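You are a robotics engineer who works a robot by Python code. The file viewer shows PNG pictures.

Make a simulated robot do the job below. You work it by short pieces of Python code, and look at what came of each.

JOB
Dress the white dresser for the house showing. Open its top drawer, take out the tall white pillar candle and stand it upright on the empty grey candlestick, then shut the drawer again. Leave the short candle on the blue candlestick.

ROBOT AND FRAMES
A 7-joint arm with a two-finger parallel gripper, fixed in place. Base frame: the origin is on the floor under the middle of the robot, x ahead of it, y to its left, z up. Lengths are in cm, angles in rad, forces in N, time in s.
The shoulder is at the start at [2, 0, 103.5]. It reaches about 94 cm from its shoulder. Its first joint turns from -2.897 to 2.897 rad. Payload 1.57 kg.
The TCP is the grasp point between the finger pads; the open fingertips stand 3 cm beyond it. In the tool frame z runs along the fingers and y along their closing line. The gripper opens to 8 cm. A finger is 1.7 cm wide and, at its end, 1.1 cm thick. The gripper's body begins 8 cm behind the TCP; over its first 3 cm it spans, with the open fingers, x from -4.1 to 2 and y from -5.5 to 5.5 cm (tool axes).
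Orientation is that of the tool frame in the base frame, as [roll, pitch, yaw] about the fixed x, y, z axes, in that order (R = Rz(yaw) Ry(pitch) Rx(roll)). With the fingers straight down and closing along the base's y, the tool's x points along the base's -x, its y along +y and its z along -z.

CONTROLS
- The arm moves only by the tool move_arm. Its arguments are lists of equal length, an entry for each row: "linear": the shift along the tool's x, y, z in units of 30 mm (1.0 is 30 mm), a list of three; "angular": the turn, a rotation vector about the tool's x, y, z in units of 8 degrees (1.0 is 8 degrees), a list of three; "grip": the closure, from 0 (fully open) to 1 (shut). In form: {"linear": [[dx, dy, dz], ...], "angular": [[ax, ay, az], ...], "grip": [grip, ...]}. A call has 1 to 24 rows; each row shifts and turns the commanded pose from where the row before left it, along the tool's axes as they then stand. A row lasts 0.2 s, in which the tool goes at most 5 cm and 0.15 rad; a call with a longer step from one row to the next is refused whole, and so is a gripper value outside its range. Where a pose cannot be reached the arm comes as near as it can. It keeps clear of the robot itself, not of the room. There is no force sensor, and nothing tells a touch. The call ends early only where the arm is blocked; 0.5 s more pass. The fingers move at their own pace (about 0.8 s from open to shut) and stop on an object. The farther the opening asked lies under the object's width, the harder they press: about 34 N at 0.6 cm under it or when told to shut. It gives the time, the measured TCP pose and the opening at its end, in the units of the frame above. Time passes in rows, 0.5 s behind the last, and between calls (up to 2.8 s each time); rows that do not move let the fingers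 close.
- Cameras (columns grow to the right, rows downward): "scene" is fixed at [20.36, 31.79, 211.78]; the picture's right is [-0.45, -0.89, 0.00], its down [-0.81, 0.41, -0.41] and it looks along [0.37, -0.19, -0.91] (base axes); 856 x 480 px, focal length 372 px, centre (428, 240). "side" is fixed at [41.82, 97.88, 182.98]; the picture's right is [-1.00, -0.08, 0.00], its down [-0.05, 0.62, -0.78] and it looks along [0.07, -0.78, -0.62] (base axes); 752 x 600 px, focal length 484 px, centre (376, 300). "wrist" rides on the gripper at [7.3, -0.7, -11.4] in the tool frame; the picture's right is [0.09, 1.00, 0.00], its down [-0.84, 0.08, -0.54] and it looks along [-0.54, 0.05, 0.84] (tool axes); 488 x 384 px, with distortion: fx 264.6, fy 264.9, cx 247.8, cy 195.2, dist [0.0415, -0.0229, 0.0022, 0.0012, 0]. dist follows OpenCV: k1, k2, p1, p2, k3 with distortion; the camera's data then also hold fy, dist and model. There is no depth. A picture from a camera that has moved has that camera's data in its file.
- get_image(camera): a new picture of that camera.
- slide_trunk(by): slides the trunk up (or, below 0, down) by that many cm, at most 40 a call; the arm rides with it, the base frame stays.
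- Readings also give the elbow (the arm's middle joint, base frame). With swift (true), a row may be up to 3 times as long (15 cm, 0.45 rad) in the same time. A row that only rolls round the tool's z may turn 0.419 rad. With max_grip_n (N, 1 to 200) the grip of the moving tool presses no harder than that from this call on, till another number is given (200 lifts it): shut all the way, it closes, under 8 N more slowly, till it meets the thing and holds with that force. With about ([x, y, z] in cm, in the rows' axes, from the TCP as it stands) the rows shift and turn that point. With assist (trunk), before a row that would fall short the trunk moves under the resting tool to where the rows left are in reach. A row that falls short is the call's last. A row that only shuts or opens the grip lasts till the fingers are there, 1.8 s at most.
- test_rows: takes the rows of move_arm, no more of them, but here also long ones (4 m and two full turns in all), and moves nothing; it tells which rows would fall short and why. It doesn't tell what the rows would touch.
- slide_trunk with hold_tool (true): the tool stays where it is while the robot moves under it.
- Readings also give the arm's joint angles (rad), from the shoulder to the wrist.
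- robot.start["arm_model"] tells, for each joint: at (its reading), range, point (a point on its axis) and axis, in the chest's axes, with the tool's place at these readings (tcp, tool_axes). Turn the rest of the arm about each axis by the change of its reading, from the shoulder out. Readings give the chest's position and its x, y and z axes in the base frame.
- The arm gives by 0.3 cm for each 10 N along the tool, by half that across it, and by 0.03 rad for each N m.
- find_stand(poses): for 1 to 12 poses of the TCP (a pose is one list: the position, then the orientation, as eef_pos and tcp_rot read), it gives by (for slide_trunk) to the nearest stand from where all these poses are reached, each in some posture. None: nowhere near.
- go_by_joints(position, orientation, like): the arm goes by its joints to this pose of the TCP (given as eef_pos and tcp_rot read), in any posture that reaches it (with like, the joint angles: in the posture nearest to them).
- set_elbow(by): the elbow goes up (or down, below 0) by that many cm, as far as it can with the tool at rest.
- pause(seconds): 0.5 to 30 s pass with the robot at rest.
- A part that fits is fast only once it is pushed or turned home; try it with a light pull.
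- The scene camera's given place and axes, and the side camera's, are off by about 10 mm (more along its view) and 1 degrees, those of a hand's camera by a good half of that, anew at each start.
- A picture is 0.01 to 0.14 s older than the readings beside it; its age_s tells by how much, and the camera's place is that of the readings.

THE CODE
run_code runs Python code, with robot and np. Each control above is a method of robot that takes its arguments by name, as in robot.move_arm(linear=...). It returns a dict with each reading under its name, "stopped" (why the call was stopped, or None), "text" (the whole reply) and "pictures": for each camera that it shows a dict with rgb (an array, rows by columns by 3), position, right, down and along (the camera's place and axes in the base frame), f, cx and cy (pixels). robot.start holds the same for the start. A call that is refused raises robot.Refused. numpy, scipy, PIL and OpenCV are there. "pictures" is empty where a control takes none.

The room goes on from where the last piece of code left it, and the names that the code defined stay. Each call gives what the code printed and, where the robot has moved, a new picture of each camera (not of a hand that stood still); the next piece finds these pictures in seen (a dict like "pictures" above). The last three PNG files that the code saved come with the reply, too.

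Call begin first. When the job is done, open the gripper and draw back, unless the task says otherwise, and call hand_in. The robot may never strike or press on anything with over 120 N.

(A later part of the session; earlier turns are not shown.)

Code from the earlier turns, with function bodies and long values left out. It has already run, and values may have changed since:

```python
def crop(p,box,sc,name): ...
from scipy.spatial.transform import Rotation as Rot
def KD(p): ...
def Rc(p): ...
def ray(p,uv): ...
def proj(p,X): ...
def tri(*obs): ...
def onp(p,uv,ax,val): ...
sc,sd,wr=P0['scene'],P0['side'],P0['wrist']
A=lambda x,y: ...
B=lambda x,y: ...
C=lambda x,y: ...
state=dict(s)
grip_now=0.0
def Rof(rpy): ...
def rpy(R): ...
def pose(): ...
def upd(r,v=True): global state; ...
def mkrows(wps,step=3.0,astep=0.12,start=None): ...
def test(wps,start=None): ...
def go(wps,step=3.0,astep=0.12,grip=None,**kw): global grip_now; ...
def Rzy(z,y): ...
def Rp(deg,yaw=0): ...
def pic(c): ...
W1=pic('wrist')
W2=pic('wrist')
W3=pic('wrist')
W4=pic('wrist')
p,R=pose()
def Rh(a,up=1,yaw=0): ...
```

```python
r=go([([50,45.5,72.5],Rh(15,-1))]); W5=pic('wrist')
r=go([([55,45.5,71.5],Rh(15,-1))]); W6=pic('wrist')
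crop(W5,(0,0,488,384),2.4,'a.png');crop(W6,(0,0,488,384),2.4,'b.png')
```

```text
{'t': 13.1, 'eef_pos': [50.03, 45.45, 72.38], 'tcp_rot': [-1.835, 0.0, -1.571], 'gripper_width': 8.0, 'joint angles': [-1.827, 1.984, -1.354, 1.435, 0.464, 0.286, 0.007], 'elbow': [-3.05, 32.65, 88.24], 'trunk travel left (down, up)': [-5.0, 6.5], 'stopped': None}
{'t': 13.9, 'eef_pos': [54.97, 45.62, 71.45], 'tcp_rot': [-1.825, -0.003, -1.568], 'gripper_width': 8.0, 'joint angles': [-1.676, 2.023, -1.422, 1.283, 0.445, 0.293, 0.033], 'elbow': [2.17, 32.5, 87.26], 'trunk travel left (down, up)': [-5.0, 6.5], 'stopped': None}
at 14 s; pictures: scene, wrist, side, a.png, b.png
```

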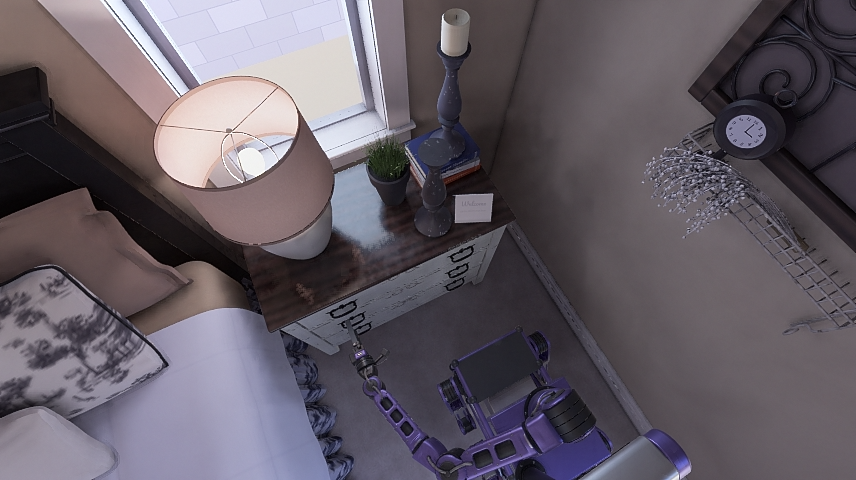

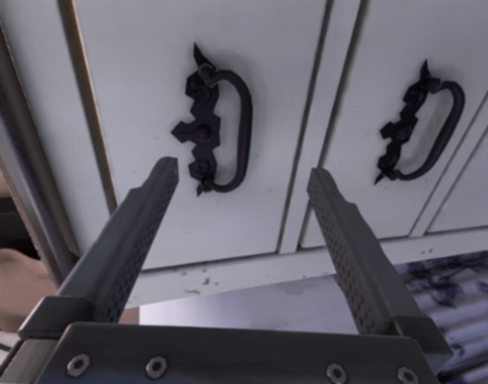

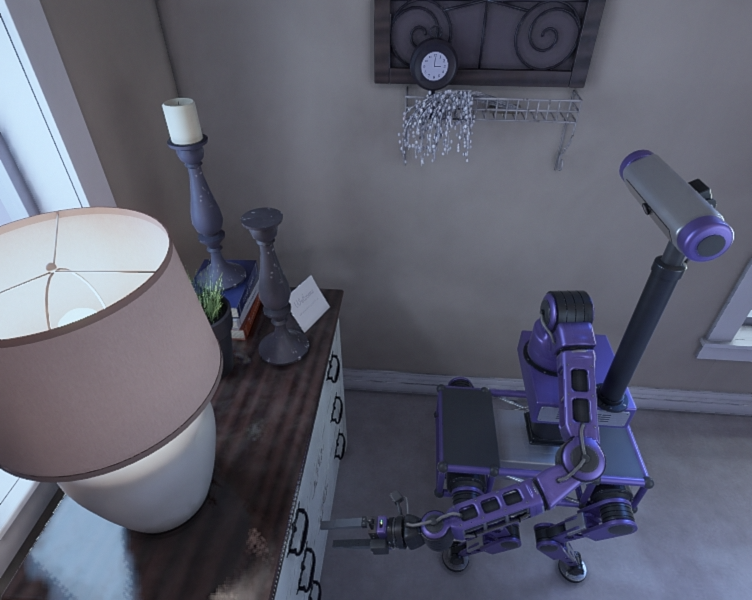

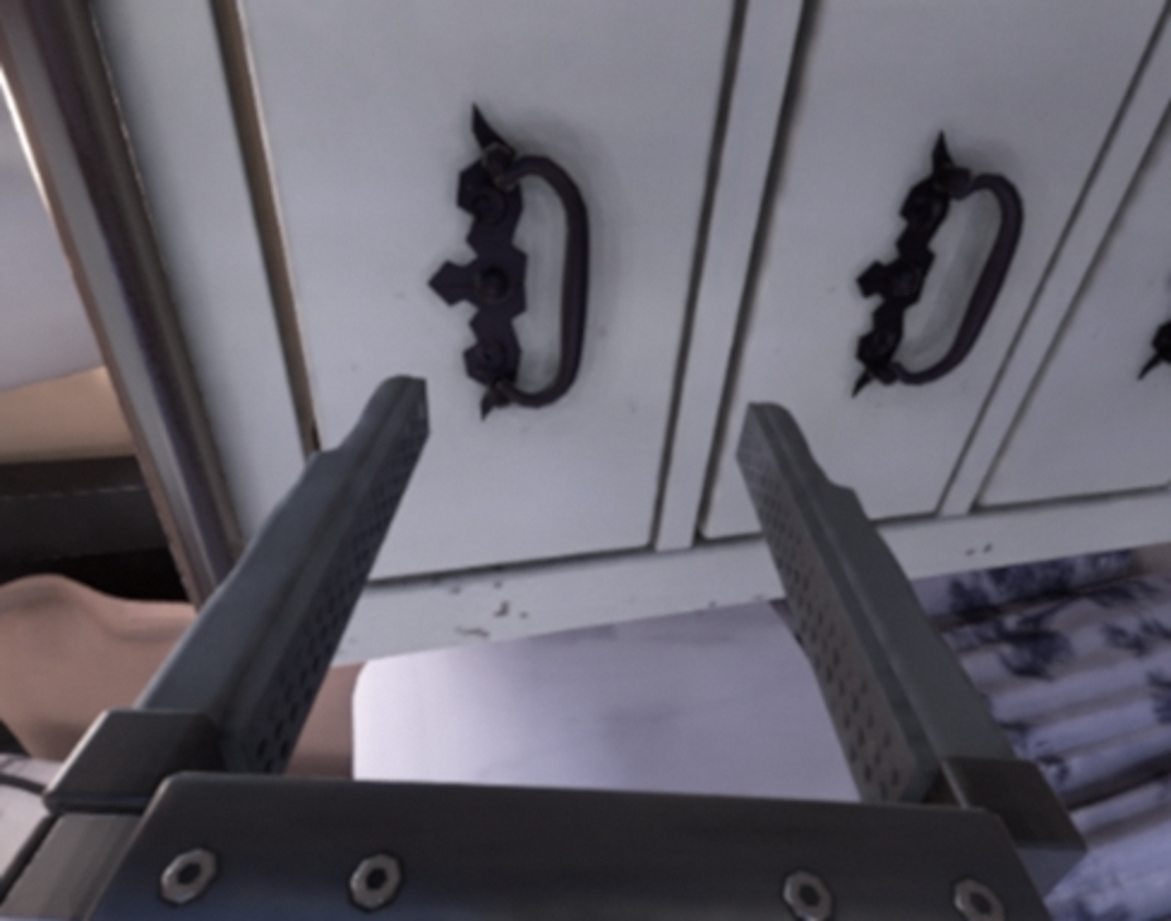

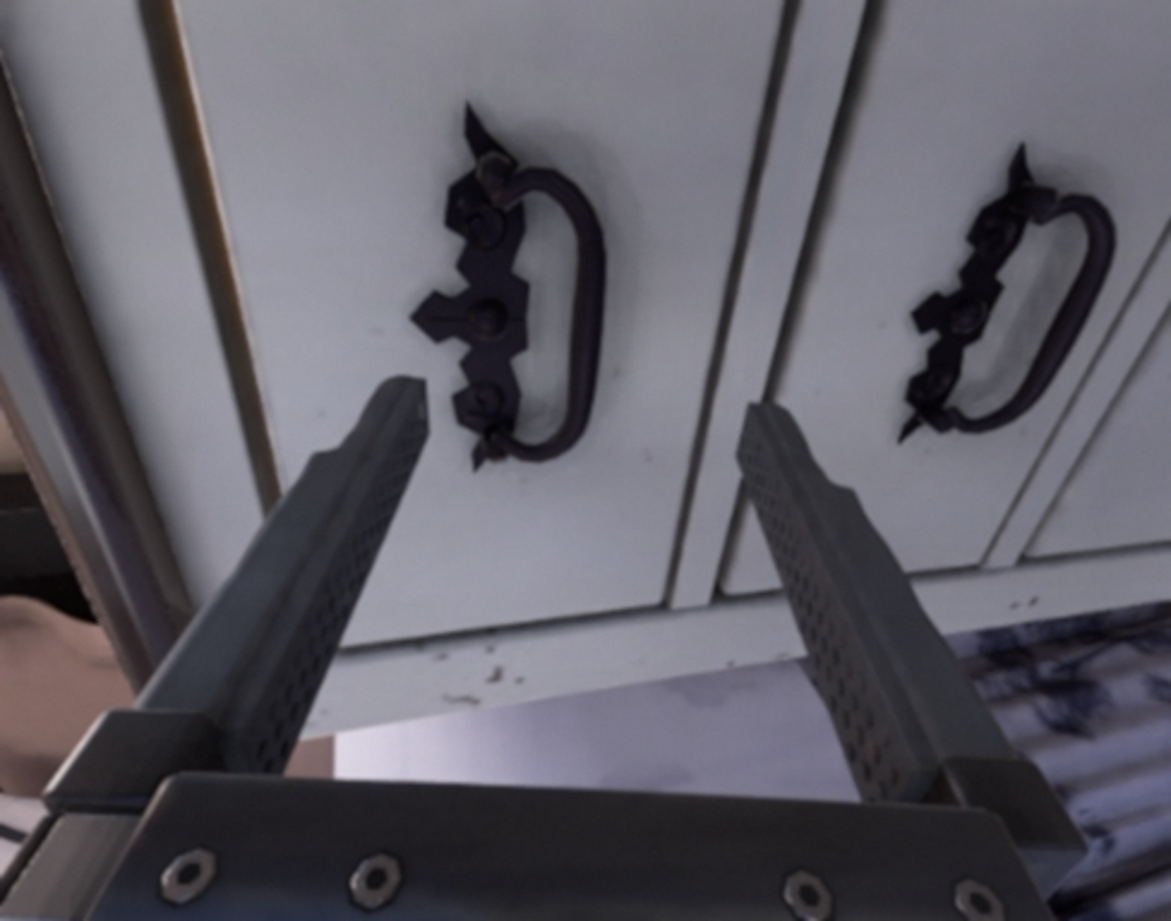

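```python
from scipy.optimize import least_squares
def corr(p,x):
    q=dict(p);R=Rc(p);q['position']=np.array(p['position'])+R.T@x[:3]
    R2=Rot.from_rotvec(x[3:6]).as_matrix()@R
    q['right'],q['down'],q['along']=R2;return q
tracks={
'tipL':[(W1,C(848,278)),(W2,C(659,443)),(W3,C(435,480)),(W4,C(408,631)),(W5,C(474,101)),(W6,C(467,100))],
'tipR':[(W1,C(981,289)),(W2,C(908,461)),(W3,C(742,500)),(W4,C(762,651)),(W5,C(483,420)),(W6,C(474,472))],
'top':[(W1,C(917,297)),(W3,C(588,535)),(W4,C(583,701)),(W5,C(428,284)),(W6,C(410,318))],
'tipL2':[(W2,C(656,174)),(W3,C(489,153)),(W4,C(463,146)),(W5,C(942,130)),(W6,C(1023,141))],
'tipR2':[(W2,C(853,191)),(W3,C(721,173)),(W4,C(763,171)),(W5,C(853,397)),(W6,C(898,444))],
'top2':[(W2,C(756,204)),(W3,C(604,189)),(W4,C(612,200)),(W5,C(856,281)),(W6,C(911,315))],
'spot':[(W3,C(730,358)),(W4,C(655,496)),(W5,C(633,407)),(W6,C(649,457))],
'spot2':[(W3,C(600,563)),(W4,C(595,733)),(W5,C(400,295)),(W6,C(379,331))],
'spot3':[(W2,C(1143,445)),(W3,C(1036,476)),(W4,C(1106,613)),(W5,C(524,614)),(W6,C(519,680))],
'spot4':[(W2,C(1105,466)),(W3,C(986,503)),(W4,C(1041,651)),(W5,C(497,584)),(W6,C(490,648))],
'card1':[(wr,C(449,435)),(W1,C(160,340))],'card2':[(wr,C(404,540)),(W1,C(101,486))],'card3':[(wr,C(569,486)),(W1,C(340,400))],
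'Rtop':[(W1,C(353,251)),(wr,C(571,385))],
}
def res(x):
    o=[]
    for k,t in tracks.items():
        X,e=tri(*[(corr(p,x),uv) for p,uv in t])
        for p,uv in t:o+=list(proj(corr(p,x),X)-np.array(uv))
    return np.r_[o,x[:3]/0.4*0.6,x[3:]/0.008*0.6]
f=least_squares(res,np.zeros(6),x_scale=[1,1,1,.02,.02,.02],diff_step=None)
xw=f.x;print(xw[:3],np.degrees(xw[3:]),np.std(res(np.zeros(6))),np.std(f.fun))
cw=lambda p:corr(p,xw)
for k,t in tracks.items(): print(k,tri(*[(cw(p),uv) for p,uv in t])[0])
p,R=pose()
for t in [(0.85,-4,3),(-0.85,-4,3),(0.85,4,3),(-0.85,4,3)]:
    print(t,proj(cw(W6),p+R@np.array(t))*2.4)
print('bar',tri(*[(cw(p),uv) for p,uv in [(W1,C(917,240)),(W2,C(790,368)),(W3,C(596,388)),(W4,C(592,537)),(W5,C(576,290)),(W6,C(588,330))]]))
```

```text
[-0.19 -0.95 -1.5 ] [ 1.75 -0.68  1.63] 3.8713790533787527 2.8658067984139137
tipL [64.9  39.25 73.52]
tipR [64.72 52.35 73.03]
top [64.85 45.77 75.33]
tipL2 [65.42 38.63 53.07]
tipR2 [65.18 51.92 52.42]
top2 [65.22 45.31 54.83]
spot [60.35 48.98 68.07]
spot2 [64.89 46.42 76.47]
spot3 [64.45 65.95 70.4 ]
spot4 [64.46 63.23 72.06]
card1 [ 67.18 -16.85  88.72]
card2 [ 72.63 -19.04  98.75]
card3 [71.62 -4.3  89.13]
Rtop [65.8  -5.13 77.38]
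(0.85, -4, 3) [444.87 373.98]
(-0.85, -4, 3) [445.56 428.97]
(0.85, 4, 3) [741.91 407.41]
(-0.85, 4, 3) [726.82 459.09]
bar (array([62.74, 45.46, 69.6 ]), [array([-0.2, -0.3]), array([-1.7,  1.8]), array([-1.4,  1.2]), array([-1.1,  0.4]), array([2.3, 2. ]), array([0.5, 3.8])])
at 14 s; pictures: none, as the robot has not moved
```

```python
for k,t in tracks.items(): print(k,*tri(*t))
del tracks['spot']
f=least_squares(res,np.zeros(6),x_scale=[1,1,1,.02,.02,.02],loss='soft_l1')
xw=f.x;print(xw[:3],np.degrees(xw[3:]),np.std(res(np.zeros(6))),np.std(f.fun))
for k,t in tracks.items(): print(k,*tri(*[(cw(p),uv) for p,uv in t]))
for t in [(0.85,-4,3),(-0.85,-4,3),(0.85,4,3),(-0.85,4,3)]:
    print(t,proj(cw(W6),p+R@np.array(t))*2.4)
print('bar',tri(*[(cw(p),uv) for p,uv in [(W1,C(917,240)),(W2,C(790,368)),(W3,C(596,388)),(W4,C(592,537)),(W5,C(576,290)),(W6,C(588,330))]]))
```

```text
tipL [65.59 39.46 73.06] [array([2.1, 0.3]), array([ 2.5, -0.1]), array([1. , 0.1]), array([ 2.8, -0.6]), array([ 1.5, -7.1]), array([-1.1, -8.3])]
tipR [65.36 52.1  72.95] [array([ 3.4, -0.7]), array([ 2.3, -0.8]), array([ 0.8, -0.1]), array([ 1.8, -0.6]), array([ 0.1, -5.4]), array([-0.4, -5.3])]
top [65.4  45.82 75.  ] [array([ 4.6, -0.4]), array([ 1. , -0.1]), array([ 2.7, -1.1]), array([ 1. , -6.7]), array([-0.7, -6.9])]
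tipL2 [65.02 39.31 53.68] [array([ 2.9, -0.4]), array([ 0.9, -0.8]), array([1.6, 0.2]), array([ 0.7, -3.5]), array([ 0.6, -5.2])]
tipR2 [64.64 51.75 53.84] [array([ 2.3, -0.9]), array([ 0.3, -0.9]), array([1.5, 0.8]), array([-0.4, -2. ]), array([ 0.6, -2.5])]
top2 [64.75 45.58 55.78] [array([ 3.4, -0.7]), array([ 0.9, -1.2]), array([1.5, 1. ]), array([ 0.2, -3.4]), array([ 0.6, -4.3])]
spot [60.06 48.89 68.51] [array([-15.4, -13.7]), array([26. ,  0.3]), array([-7.1, -6. ]), array([-7.5, -0.5])]
spot2 [64.56 46.33 76.13] [array([ 1.7, -2.9]), array([3.7, 2.5]), array([ 0.8, -3.3]), array([-2.7, -2.2])]
spot3 [65.05 64.92 70.81] [array([ 2.8, -1.9]), array([ 1.2, -0.1]), array([3.3, 0.8]), array([-0.7, -2.9]), array([-0.3, -2.2])]
spot4 [65.03 62.33 72.33] [array([ 2.8, -1.8]), array([ 0.8, -0. ]), array([3.5, 0.7]), array([-0.4, -3.1]), array([-0.7, -1.9])]
card1 [ 67.03 -17.35  86.74] [array([0.3, 0.7]), array([-0.7, -0.9])]
card2 [ 72.65 -19.73  96.71] [array([0.3, 0.6]), array([-0.6, -0.7])]
card3 [71.8  -4.86 87.2 ] [array([0.3, 0.5]), array([-0.4, -0.7])]
Rtop [65.77 -5.49 75.27] [array([-0.3, -0.5]), array([0.1, 0.3])]
[-0.   -0.26 -1.04] [ 0.25 -0.26  0.18] 2.2930146863302756 0.5841812764277935
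tipL [64.91 39.29 73.27] [array([-0.1, -0. ]), array([ 0.1, -0.1]), array([-0.6, -0.1]), array([0.9, 0.6]), array([ 1.4, -0.5]), array([-1.1,  0.4])]
tipR [64.91 52.22 73.05] [array([ 1.1, -0.1]), array([-0.4, -0.2]), array([-0.4,  0.2]), array([-0. , -0.5]), array([ 0.2, -0.8]), array([-0.1, -0.2])]
top [64.91 45.72 75.18] [array([1.9, 0.1]), array([-0.9,  0.1]), array([ 0.3, -0.8]), array([ 1. , -1.9]), array([-0.4, -1.1])]
tipL2 [64.95 39.   53.1 ] [array([-0.4,  0. ]), array([-0.5, -0.2]), array([0.3, 0.4]), array([0.7, 0.9]), array([-0.8,  0.2])]
tipR2 [64.93 52.07 52.78] [array([-1. , -0.1]), array([-0.4,  0.3]), array([0.4, 0.2]), array([0. , 1.1]), array([0. , 0.2])]
top2 [64.88 45.54 55.01] [array([-0.,  0.]), array([-0.1, -0.2]), array([0.4, 0.7]), array([0.6, 0.3]), array([-0.1, -0.5])]
spot2 [64.9  46.29 76.29] [array([-0.6, -0.1]), array([1.1, 0.2]), array([ 1.1, -0.7]), array([-1.4,  0.3])]
spot3 [64.98 65.69 70.68] [array([-0.4, -0.6]), array([-0.3,  0.9]), array([ 0.3, -0.5]), array([-0.4,  0.2]), array([0.1, 0.2])]
spot4 [64.95 62.96 72.28] [array([-0.6, -0.4]), array([-0.7,  0.9]), array([ 0.6, -0.6]), array([-0.1,  0.1]), array([-0.2,  0.7])]
card1 [ 66.63 -17.26  87.2 ] [array([0.1, 0.1]), array([-0.2, -0.2])]
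card2 [ 72.29 -19.66  97.2 ] [array([0., 0.]), array([-0.1, -0.1])]
card3 [71.37 -4.69 87.68] [array([-0., -0.]), array([0., 0.])]
Rtop [65.29 -5.31 75.78] [array([0.1, 0.2]), array([-0.1, -0.2])]
(0.85, -4, 3) [436.81 365.77]
(-0.85, -4, 3) [439.23 423.41]
(0.85, 4, 3) [742.34 392.73]
(-0.85, 4, 3) [728.61 447.55]
bar (array([62.7 , 45.52, 69.59]), [array([-0.8, -0.2]), array([-0.6,  0.4]), array([-1.4,  0.5]), array([ 0.3, -0.2]), array([0.7, 1.8]), array([-1. ,  2.2])])
at 14 s; pictures: none, as the robot has not moved
```

```python
upd(robot.slide_trunk(by=-4.5,hold_tool=True))
Rg=Rh(15,-1); bar=np.array([62.7,45.6,69.6])
go([(bar-4.5*Rg[:,2],Rg)],step=1.0,grip=0.66)
upd(robot.pause(seconds=0.5))
test([(bar-1.7*Rg[:,2],Rg),(bar-1.7*Rg[:,2]-[32,0,0],Rg)])
W7=pic('wrist');crop(W7,(120,60,380,330),4,'a.png')
print(proj(cw(W7),bar), (proj(cw(W7),bar)-[120,60])*4)
```

```text
{'t': 15.3, 'eef_pos': [54.9, 45.66, 71.38], 'tcp_rot': [-1.825, -0.003, -1.566], 'gripper_width': 8.0, 'joint angles': [-1.696, 1.922, -1.395, 1.375, 0.449, 0.241, -0.073], 'elbow': [1.11, 33.72, 86.07], 'trunk travel left (down, up)': [-0.5, 11.0], 'stopped': None}
{'t': 16.5, 'eef_pos': [58.45, 45.66, 70.8], 'tcp_rot': [-1.834, 0.001, -1.576], 'gripper_width': 2.7, 'joint angles': [-1.59, 1.932, -1.428, 1.26, 0.436, 0.265, -0.059], 'elbow': [4.93, 33.68, 85.96], 'trunk travel left (down, up)': [-0.5, 11.0], 'stopped': None}
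{'t': 17.0, 'eef_pos': [58.43, 45.65, 70.8], 'tcp_rot': [-1.834, 0.001, -1.576], 'gripper_width': 2.7, 'joint angles': [-1.59, 1.932, -1.428, 1.262, 0.438, 0.262, -0.061], 'elbow': [4.93, 33.68, 85.96], 'trunk travel left (down, up)': [-0.5, 11.0], 'stopped': None}
every row is in reach
[246.83 160.33] [507.3 401.3]
at 17 s; pictures: scene, wrist, side, a.png
```

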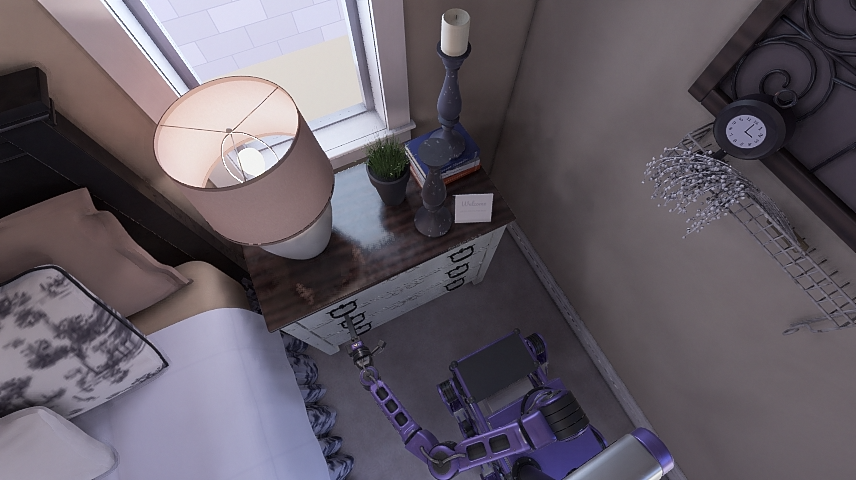

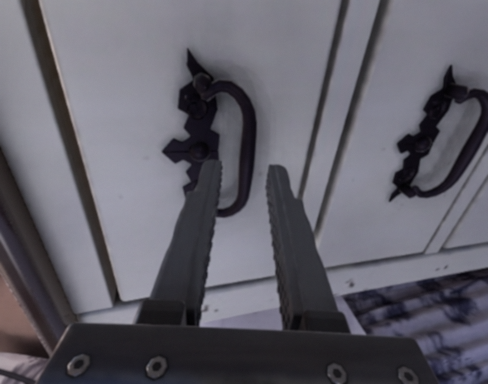

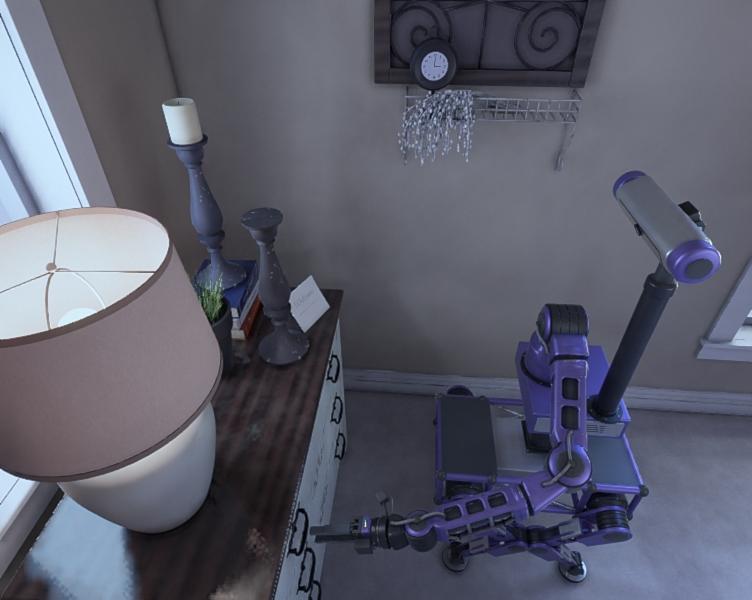

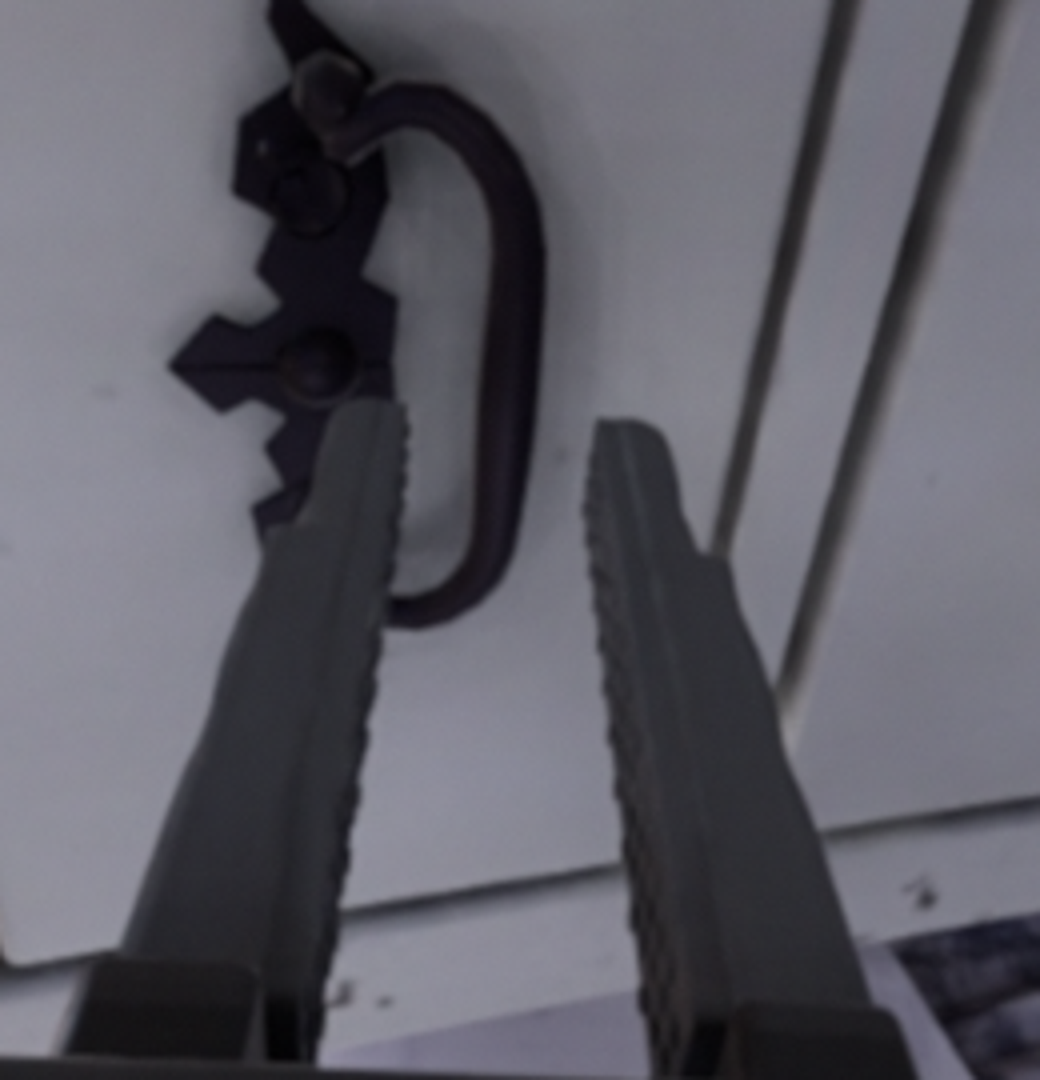

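```python
go([(bar-1.6*Rg[:,2],Rg)],step=0.7)
W8=pic('wrist');crop(W8,(120,60,380,330),4,'a.png')
def gripto(g,**kw):
    global grip_now
    grip_now=g
    return upd(robot.move_arm(linear=[[0,0,0]]*2,angular=[[0,0,0]]*2,grip=[g]*2,**kw))
gripto(1.0)
W9=pic('wrist');crop(W9,(120,60,380,330),4,'b.png')
```

```text
{'t': 18.3, 'eef_pos': [61.02, 45.46, 69.94], 'tcp_rot': [-1.833, -0.001, -1.565], 'gripper_width': 2.7, 'joint angles': [-1.503, 1.955, -1.463, 1.166, 0.429, 0.264, -0.042], 'elbow': [7.62, 32.65, 85.24], 'trunk travel left (down, up)': [-0.5, 11.0], 'stopped': None}
{'t': 19.1, 'eef_pos': [60.98, 45.47, 69.9], 'tcp_rot': [-1.834, -0.001, -1.565], 'gripper_width': 1.1, 'joint angles': [-1.503, 1.953, -1.461, 1.168, 0.429, 0.264, -0.042], 'elbow': [7.91, 33.02, 85.45], 'trunk travel left (down, up)': [-0.5, 11.0], 'stopped': None}
at 19 s; pictures: scene, wrist, side, a.png, b.png
```

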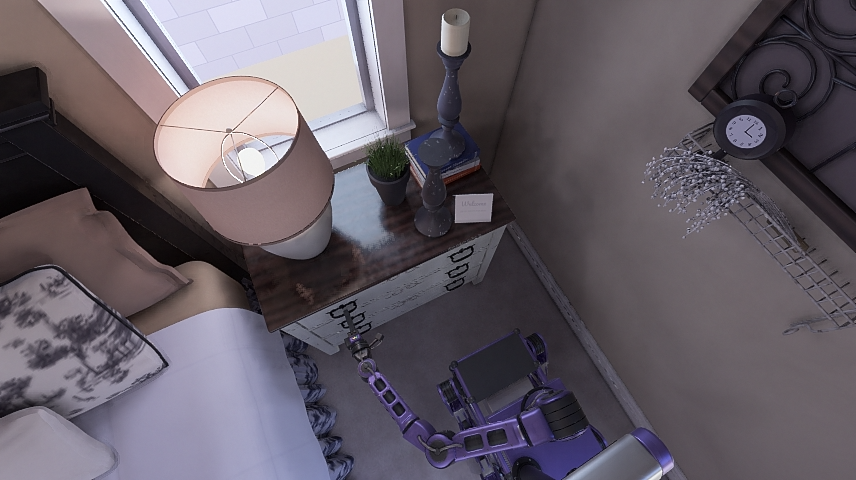

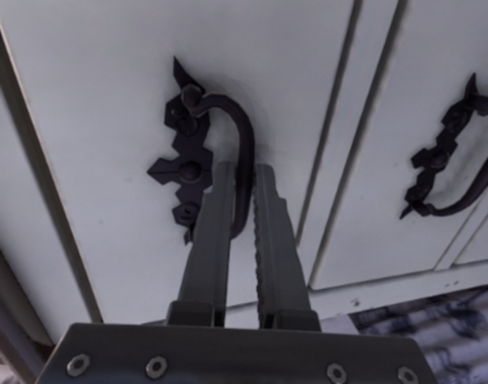

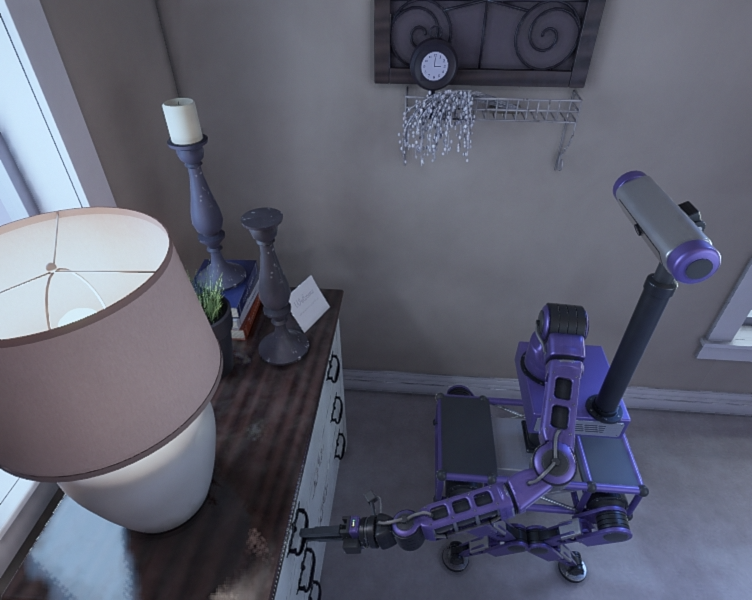

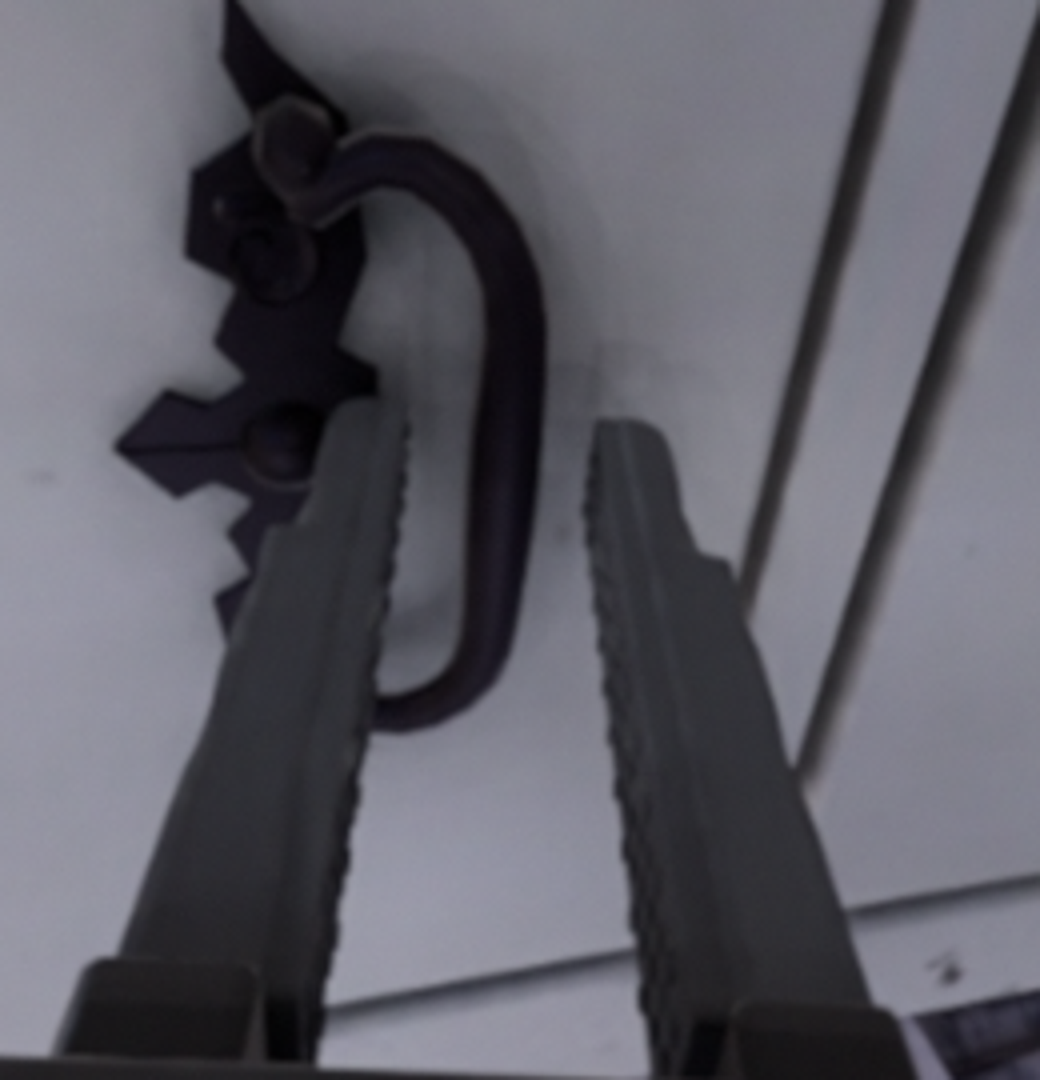

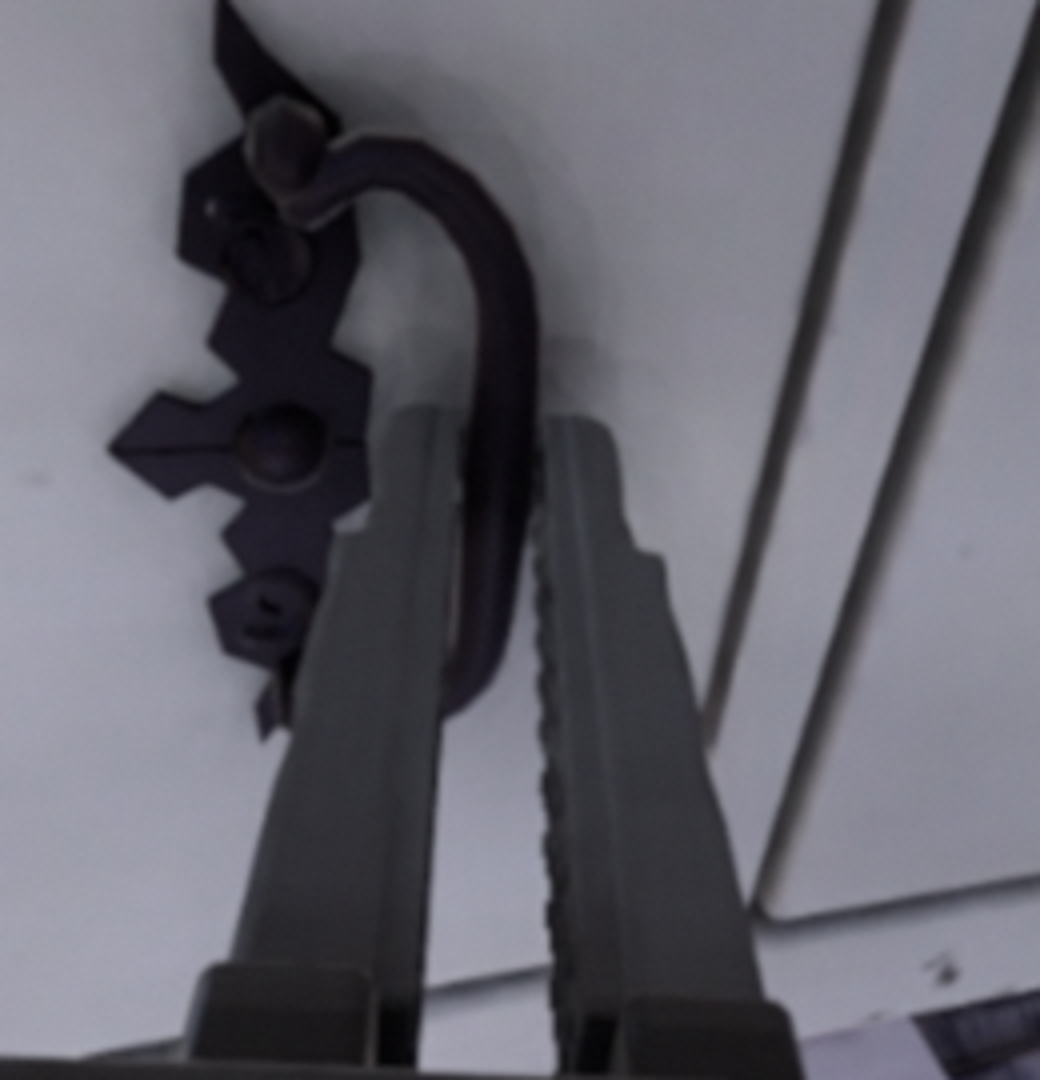

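```python
pg,Rg0=pose()
go([(pg-[1,0,0],None)],step=0.35)
go([(pg-[8,0,0],None)],step=0.7)
```

```text
{'t': 20.0, 'eef_pos': [60.19, 45.51, 69.85], 'tcp_rot': [-1.834, 0.001, -1.564], 'gripper_width': 1.1, 'joint angles': [-1.531, 1.95, -1.447, 1.199, 0.429, 0.257, -0.044], 'elbow': [6.84, 33.38, 85.21], 'trunk travel left (down, up)': [-0.5, 11.0], 'stopped': None}
{'t': 22.6, 'eef_pos': [53.1, 45.53, 70.11], 'tcp_rot': [-1.833, 0.001, -1.564], 'gripper_width': 1.1, 'joint angles': [-1.745, 1.936, -1.368, 1.407, 0.433, 0.246, -0.028], 'elbow': [-0.48, 33.39, 85.8], 'trunk travel left (down, up)': [-0.5, 11.0], 'stopped': None}
at 23 s; pictures: scene, wrist, side
```

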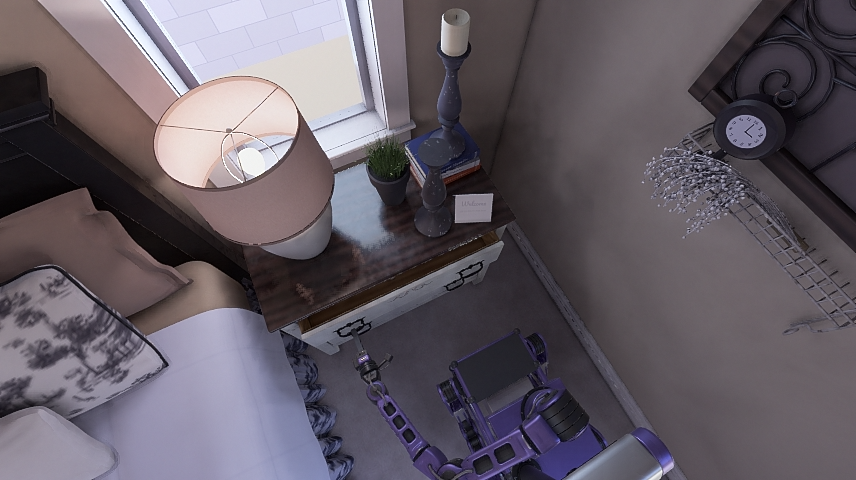

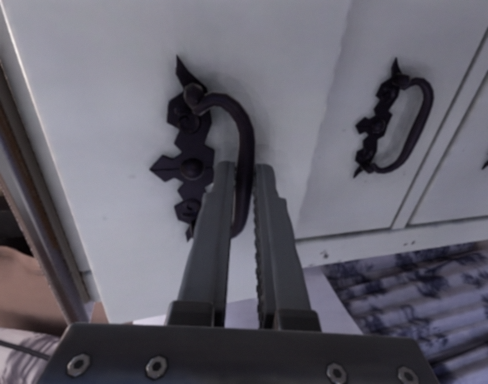

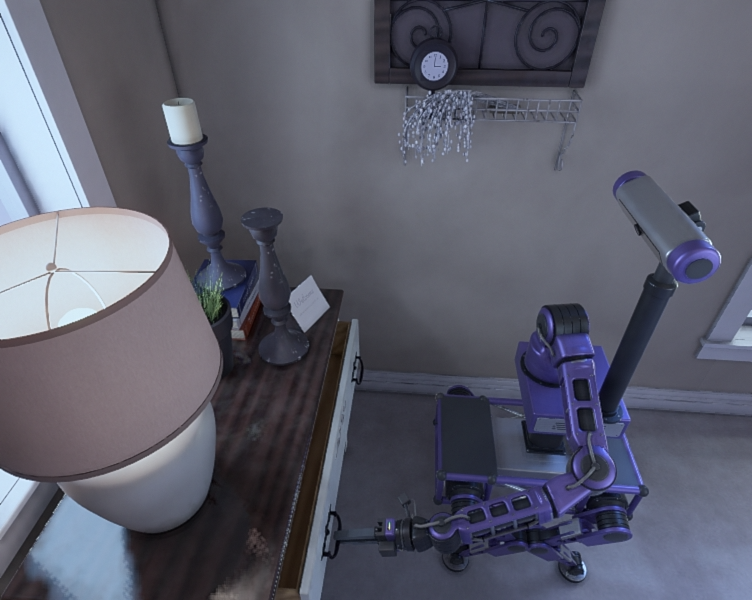

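```python
p,_=pose()
go([([pg[0]-21,pg[1]+0.05,pg[2]+0.1],None)],step=0.7)
```

```text
{'t': 28.5, 'eef_pos': [39.98, 45.45, 70.12], 'tcp_rot': [-1.831, 0.002, -1.568], 'gripper_width': 1.1, 'joint angles': [-1.836, 1.525, -0.794, 1.606, -1.121, 0.564, 1.225], 'elbow': [-4.91, 35.65, 100.27], 'trunk travel left (down, up)': [-0.5, 11.0], 'stopped': None}
at 29 s; pictures: scene, wrist, side
```

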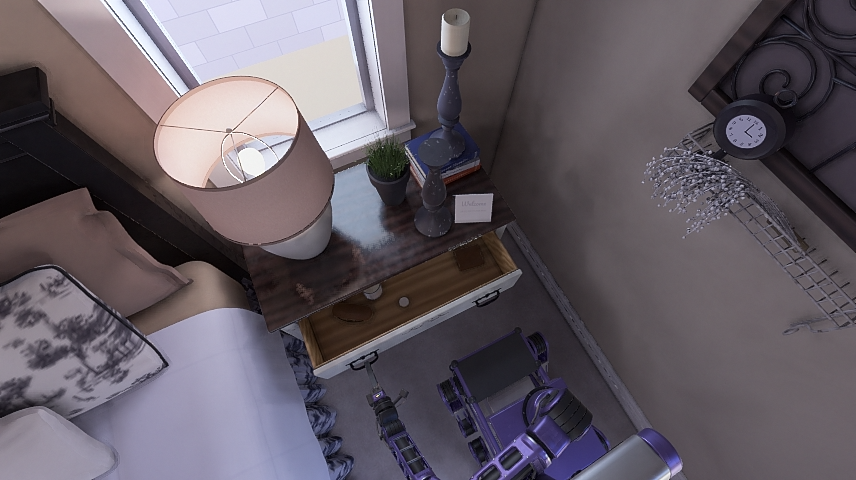

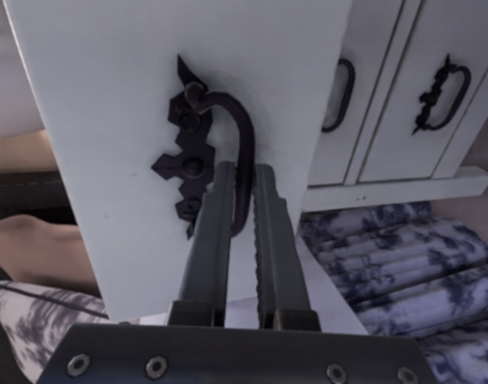

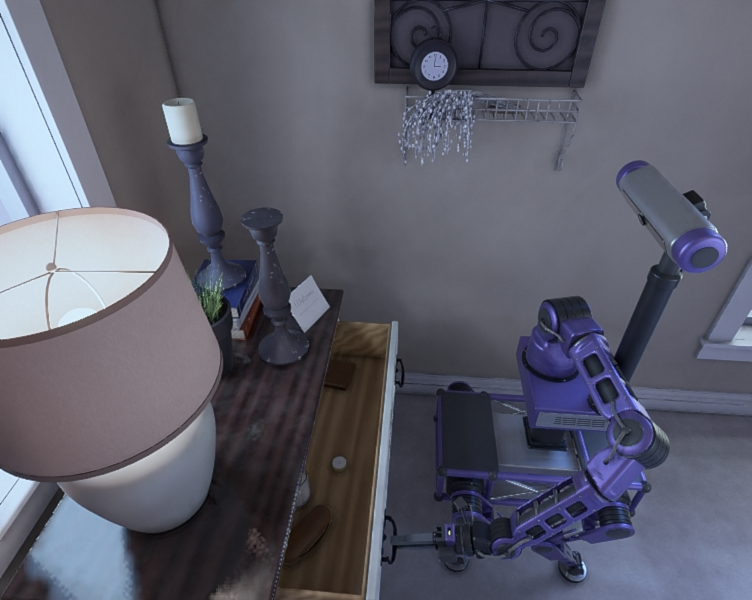

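```python
print(state['text'])
crop(seen['scene'],(290,210,540,390),4.5,'a.png');crop(seen['side'],(250,300,430,600),3.5,'b.png')
```

```text
t: 28.5
eef_pos: [39.98, 45.45, 70.12]
tcp_rot: [-1.831, 0.002, -1.568]
gripper_width: 1.1
joint angles: [-1.836, 1.525, -0.794, 1.606, -1.121, 0.564, 1.225]
elbow: [-4.91, 35.65, 100.27]
joints allow a turn about the tool's z of: [0.0, -4.189]
trunk travel left (down, up): [-0.5, 11.0]
chest position: [0.08, -0.03, 101.17]
chest axes: [[1.0, 0.0, 0.0], [0.0, 1.0, 0.0003], [0.0, -0.0003, 1.0]]
at 29 s; pictures: a.png, b.png
```

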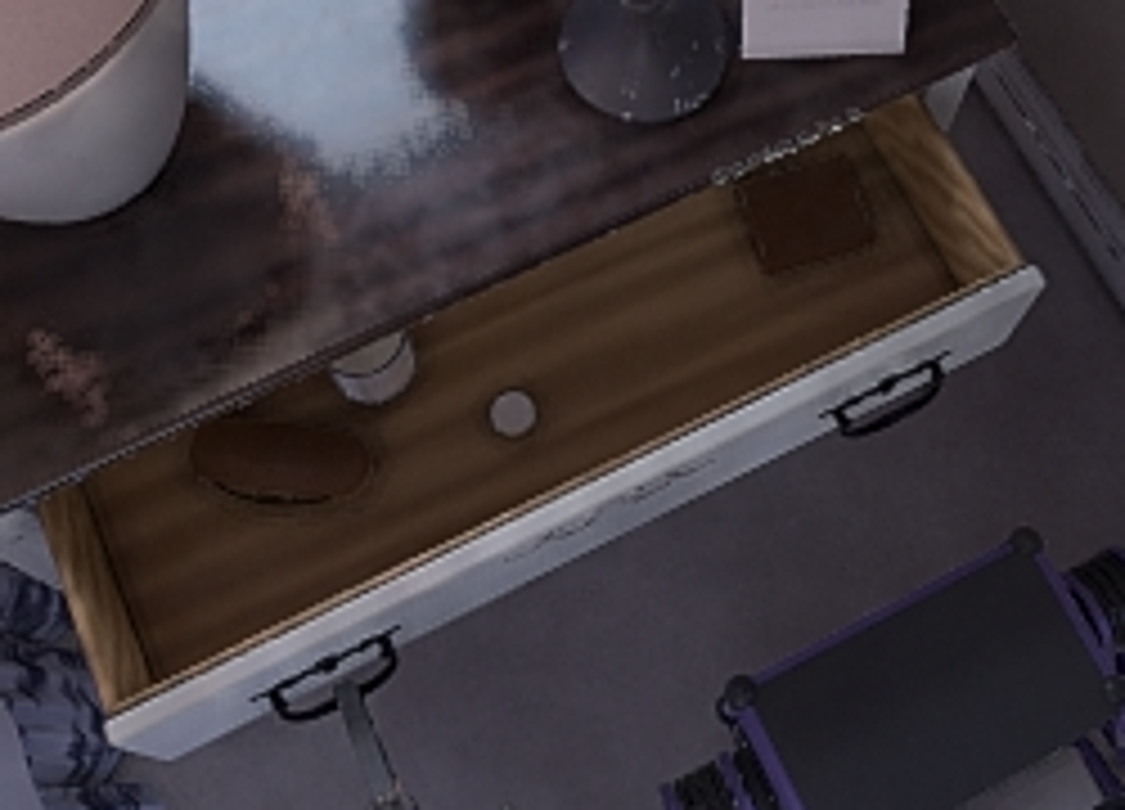

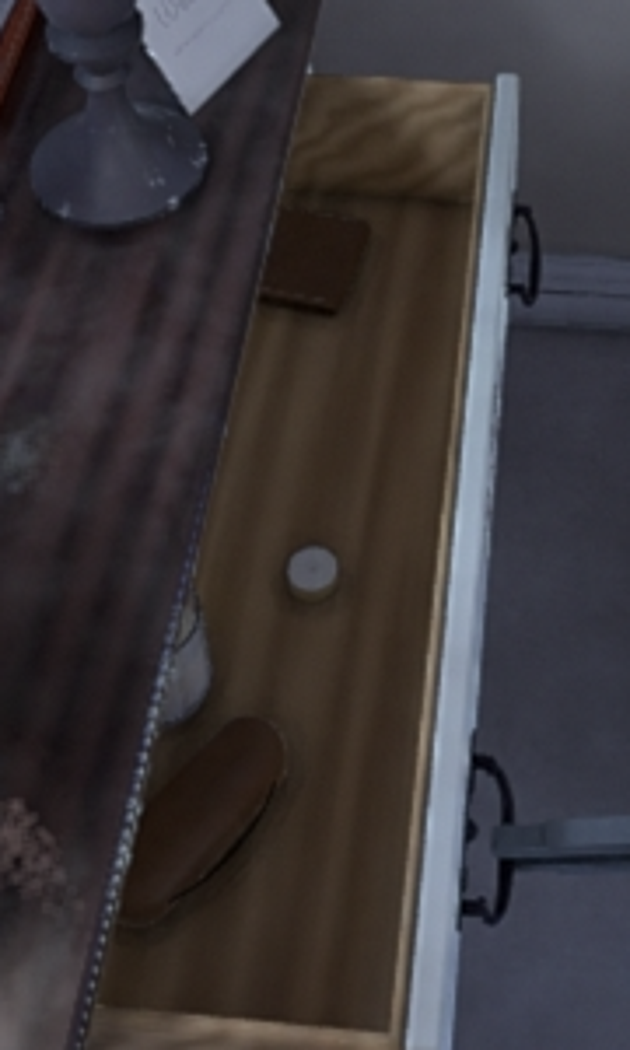

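```python
def rel(d,step=0.5,**kw):
    p,R=pose();return go([(p+np.array(d,float),None)],step=step,**kw)
test([(pose()[0]-[12,0,0],None)])
for i in range(4):
    x0=pose()[0][0]
    rel([-2,0,0],step=0.5)
    if x0-pose()[0][0]<1.6 or state['gripper_width']<0.9: print('lag');break
```

```text
every row is in reach
t: 29.4
eef_pos: [39.66, 45.6, 70.04]
tcp_rot: [-1.829, 0.002, -1.568]
gripper_width: 1.1
joint angles: [-1.841, 1.522, -0.789, 1.609, -1.119, 0.565, 1.223]
elbow: [-5.36, 35.46, 100.51]
joints allow a turn about the tool's z of: [0.0, -4.189]
trunk travel left (down, up): [-2.7, 8.8]
chest position: [0.07, -0.02, 101.17]
chest axes: [[1.0, 0.0, 0.0002], [0.0, 1.0, 0.0001], [-0.0002, -0.0001, 1.0]]
stopped in row 2: the arm was blocked; the commanded pose is now the measured one
{'t': 29.4, 'eef_pos': [39.66, 45.6, 70.04], 'tcp_rot': [-1.829, 0.002, -1.568], 'gripper_width': 1.1, 'joint angles': [-1.841, 1.522, -0.789, 1.609, -1.119, 0.565, 1.223], 'elbow': [-5.36, 35.46, 100.51], 'trunk travel left (down, up)': [-2.7, 8.8], 'stopped': 'stopped in row 2: the arm was blocked; the commanded pose is now the measured one'}
lag
at 29 s; pictures: scene, wrist, side
```

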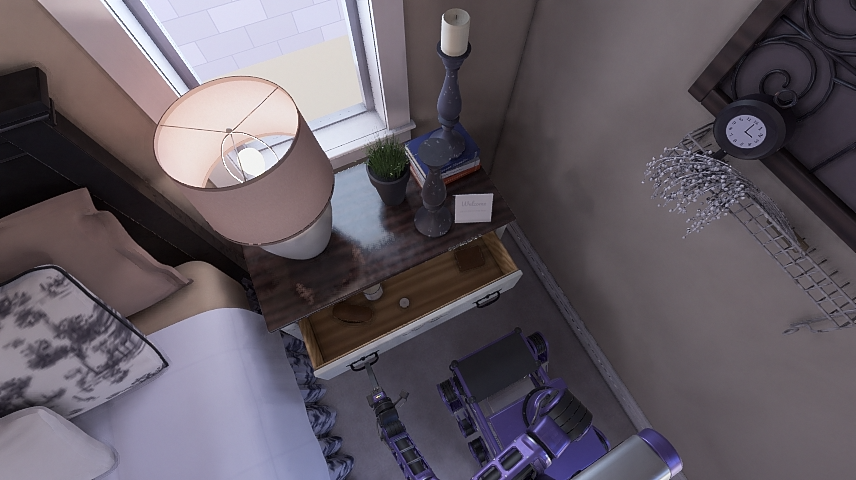

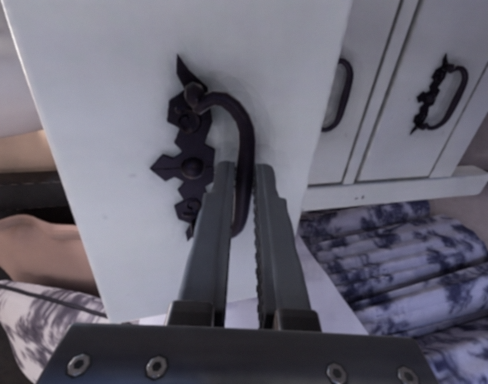

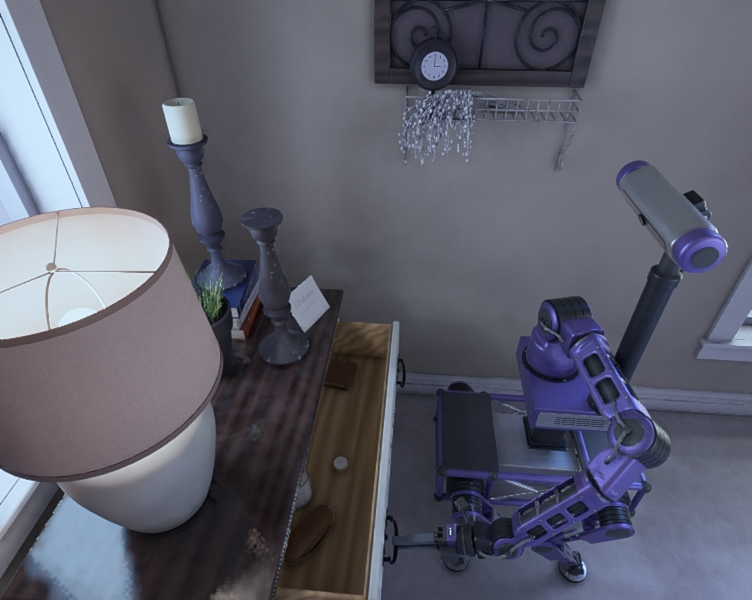

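```python
crop(seen['scene'],(360,330,700,480),3.4,'a.png');crop(seen['side'],(420,230,752,600),3,'b.png')
for z in (86,88,90): print(onp(sd,(610,398),2,z))
```

```text
[-11.13  11.95  86.  ]
[-10.04  13.73  88.  ]
[-8.95 15.5  90.  ]
at 29 s; pictures: a.png, b.png
```

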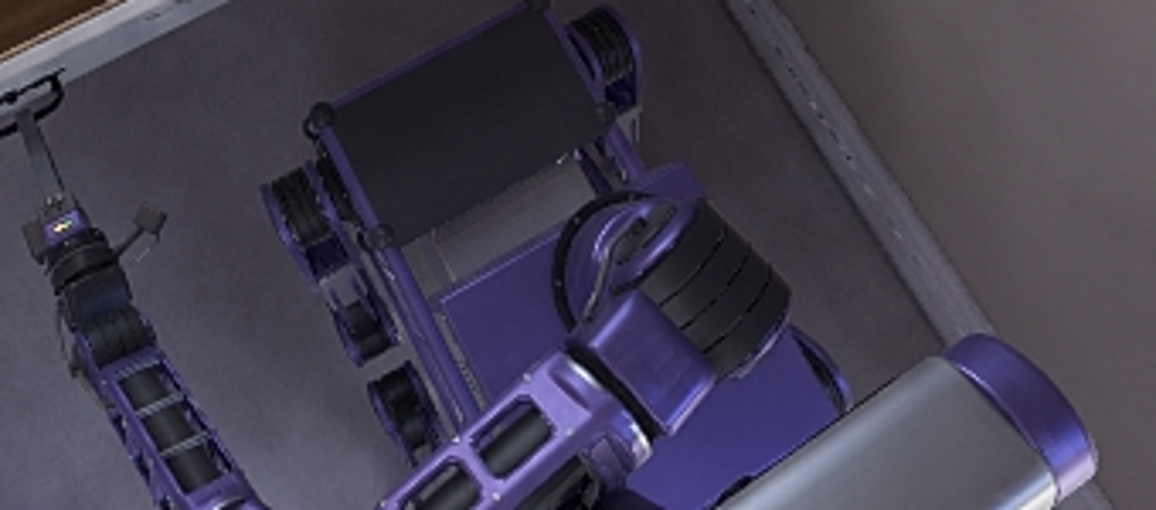

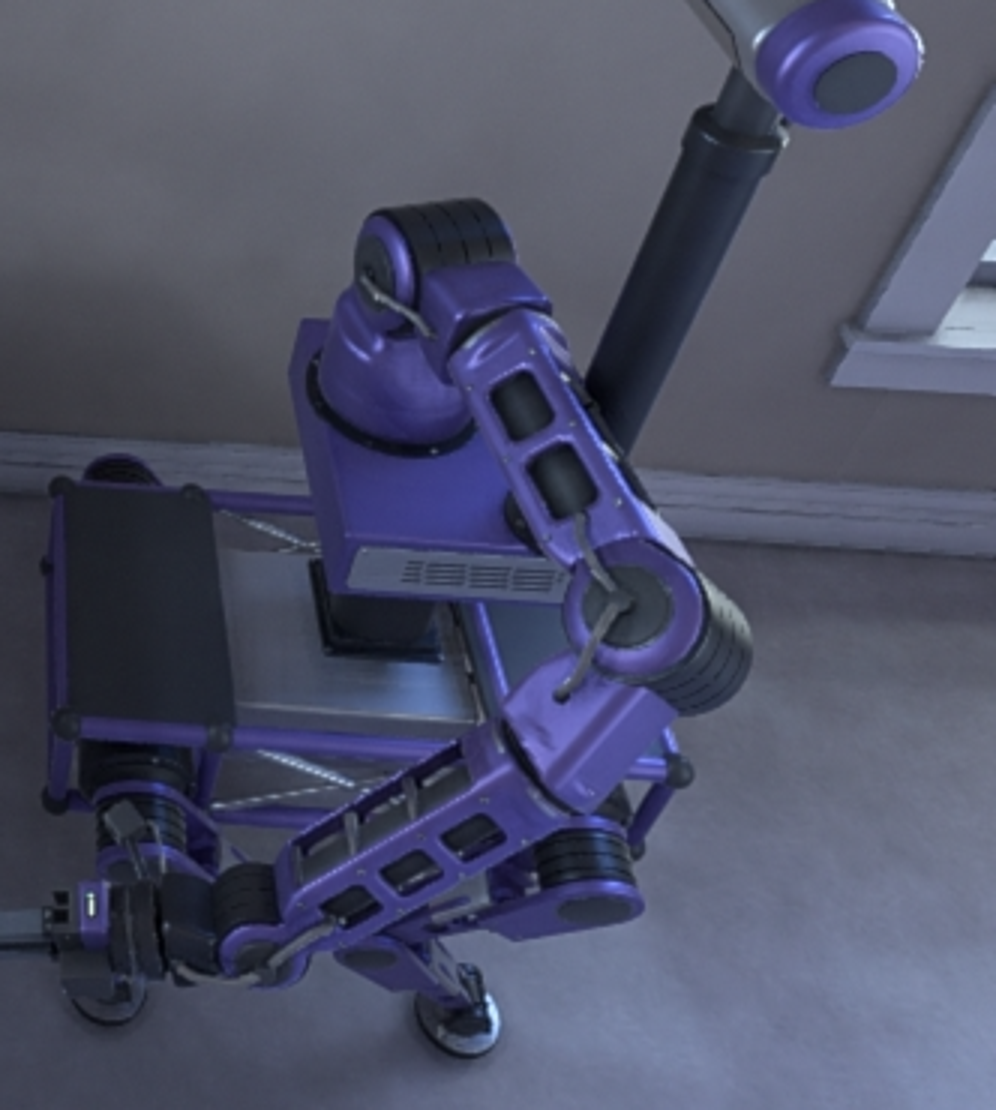

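```python
r=upd(robot.set_elbow(by=8));print(r['text'])
```

```text
{'t': 30.5, 'eef_pos': [39.66, 45.6, 70.04], 'tcp_rot': [-1.829, 0.002, -1.568], 'gripper_width': 1.1, 'joint angles': [-1.84, 1.522, -0.789, 1.609, -1.119, 0.565, 1.223], 'elbow': [-5.08, 35.36, 100.23], 'trunk travel left (down, up)': [-2.7, 8.8], 'stopped': None}
t: 30.5
eef_pos: [39.66, 45.6, 70.04]
tcp_rot: [-1.829, 0.002, -1.568]
gripper_width: 1.1
joint angles: [-1.84, 1.522, -0.789, 1.609, -1.119, 0.565, 1.223]
elbow: [-5.08, 35.36, 100.23]
trunk travel left (down, up): [-2.7, 8.8]
chest position: [0.07, -0.02, 101.17]
chest axes: [[1.0, 0.0, 0.0002], [0.0, 1.0, 0.0002], [-0.0002, -0.0002, 1.0]]
at 31 s; pictures: scene, wrist, side
```

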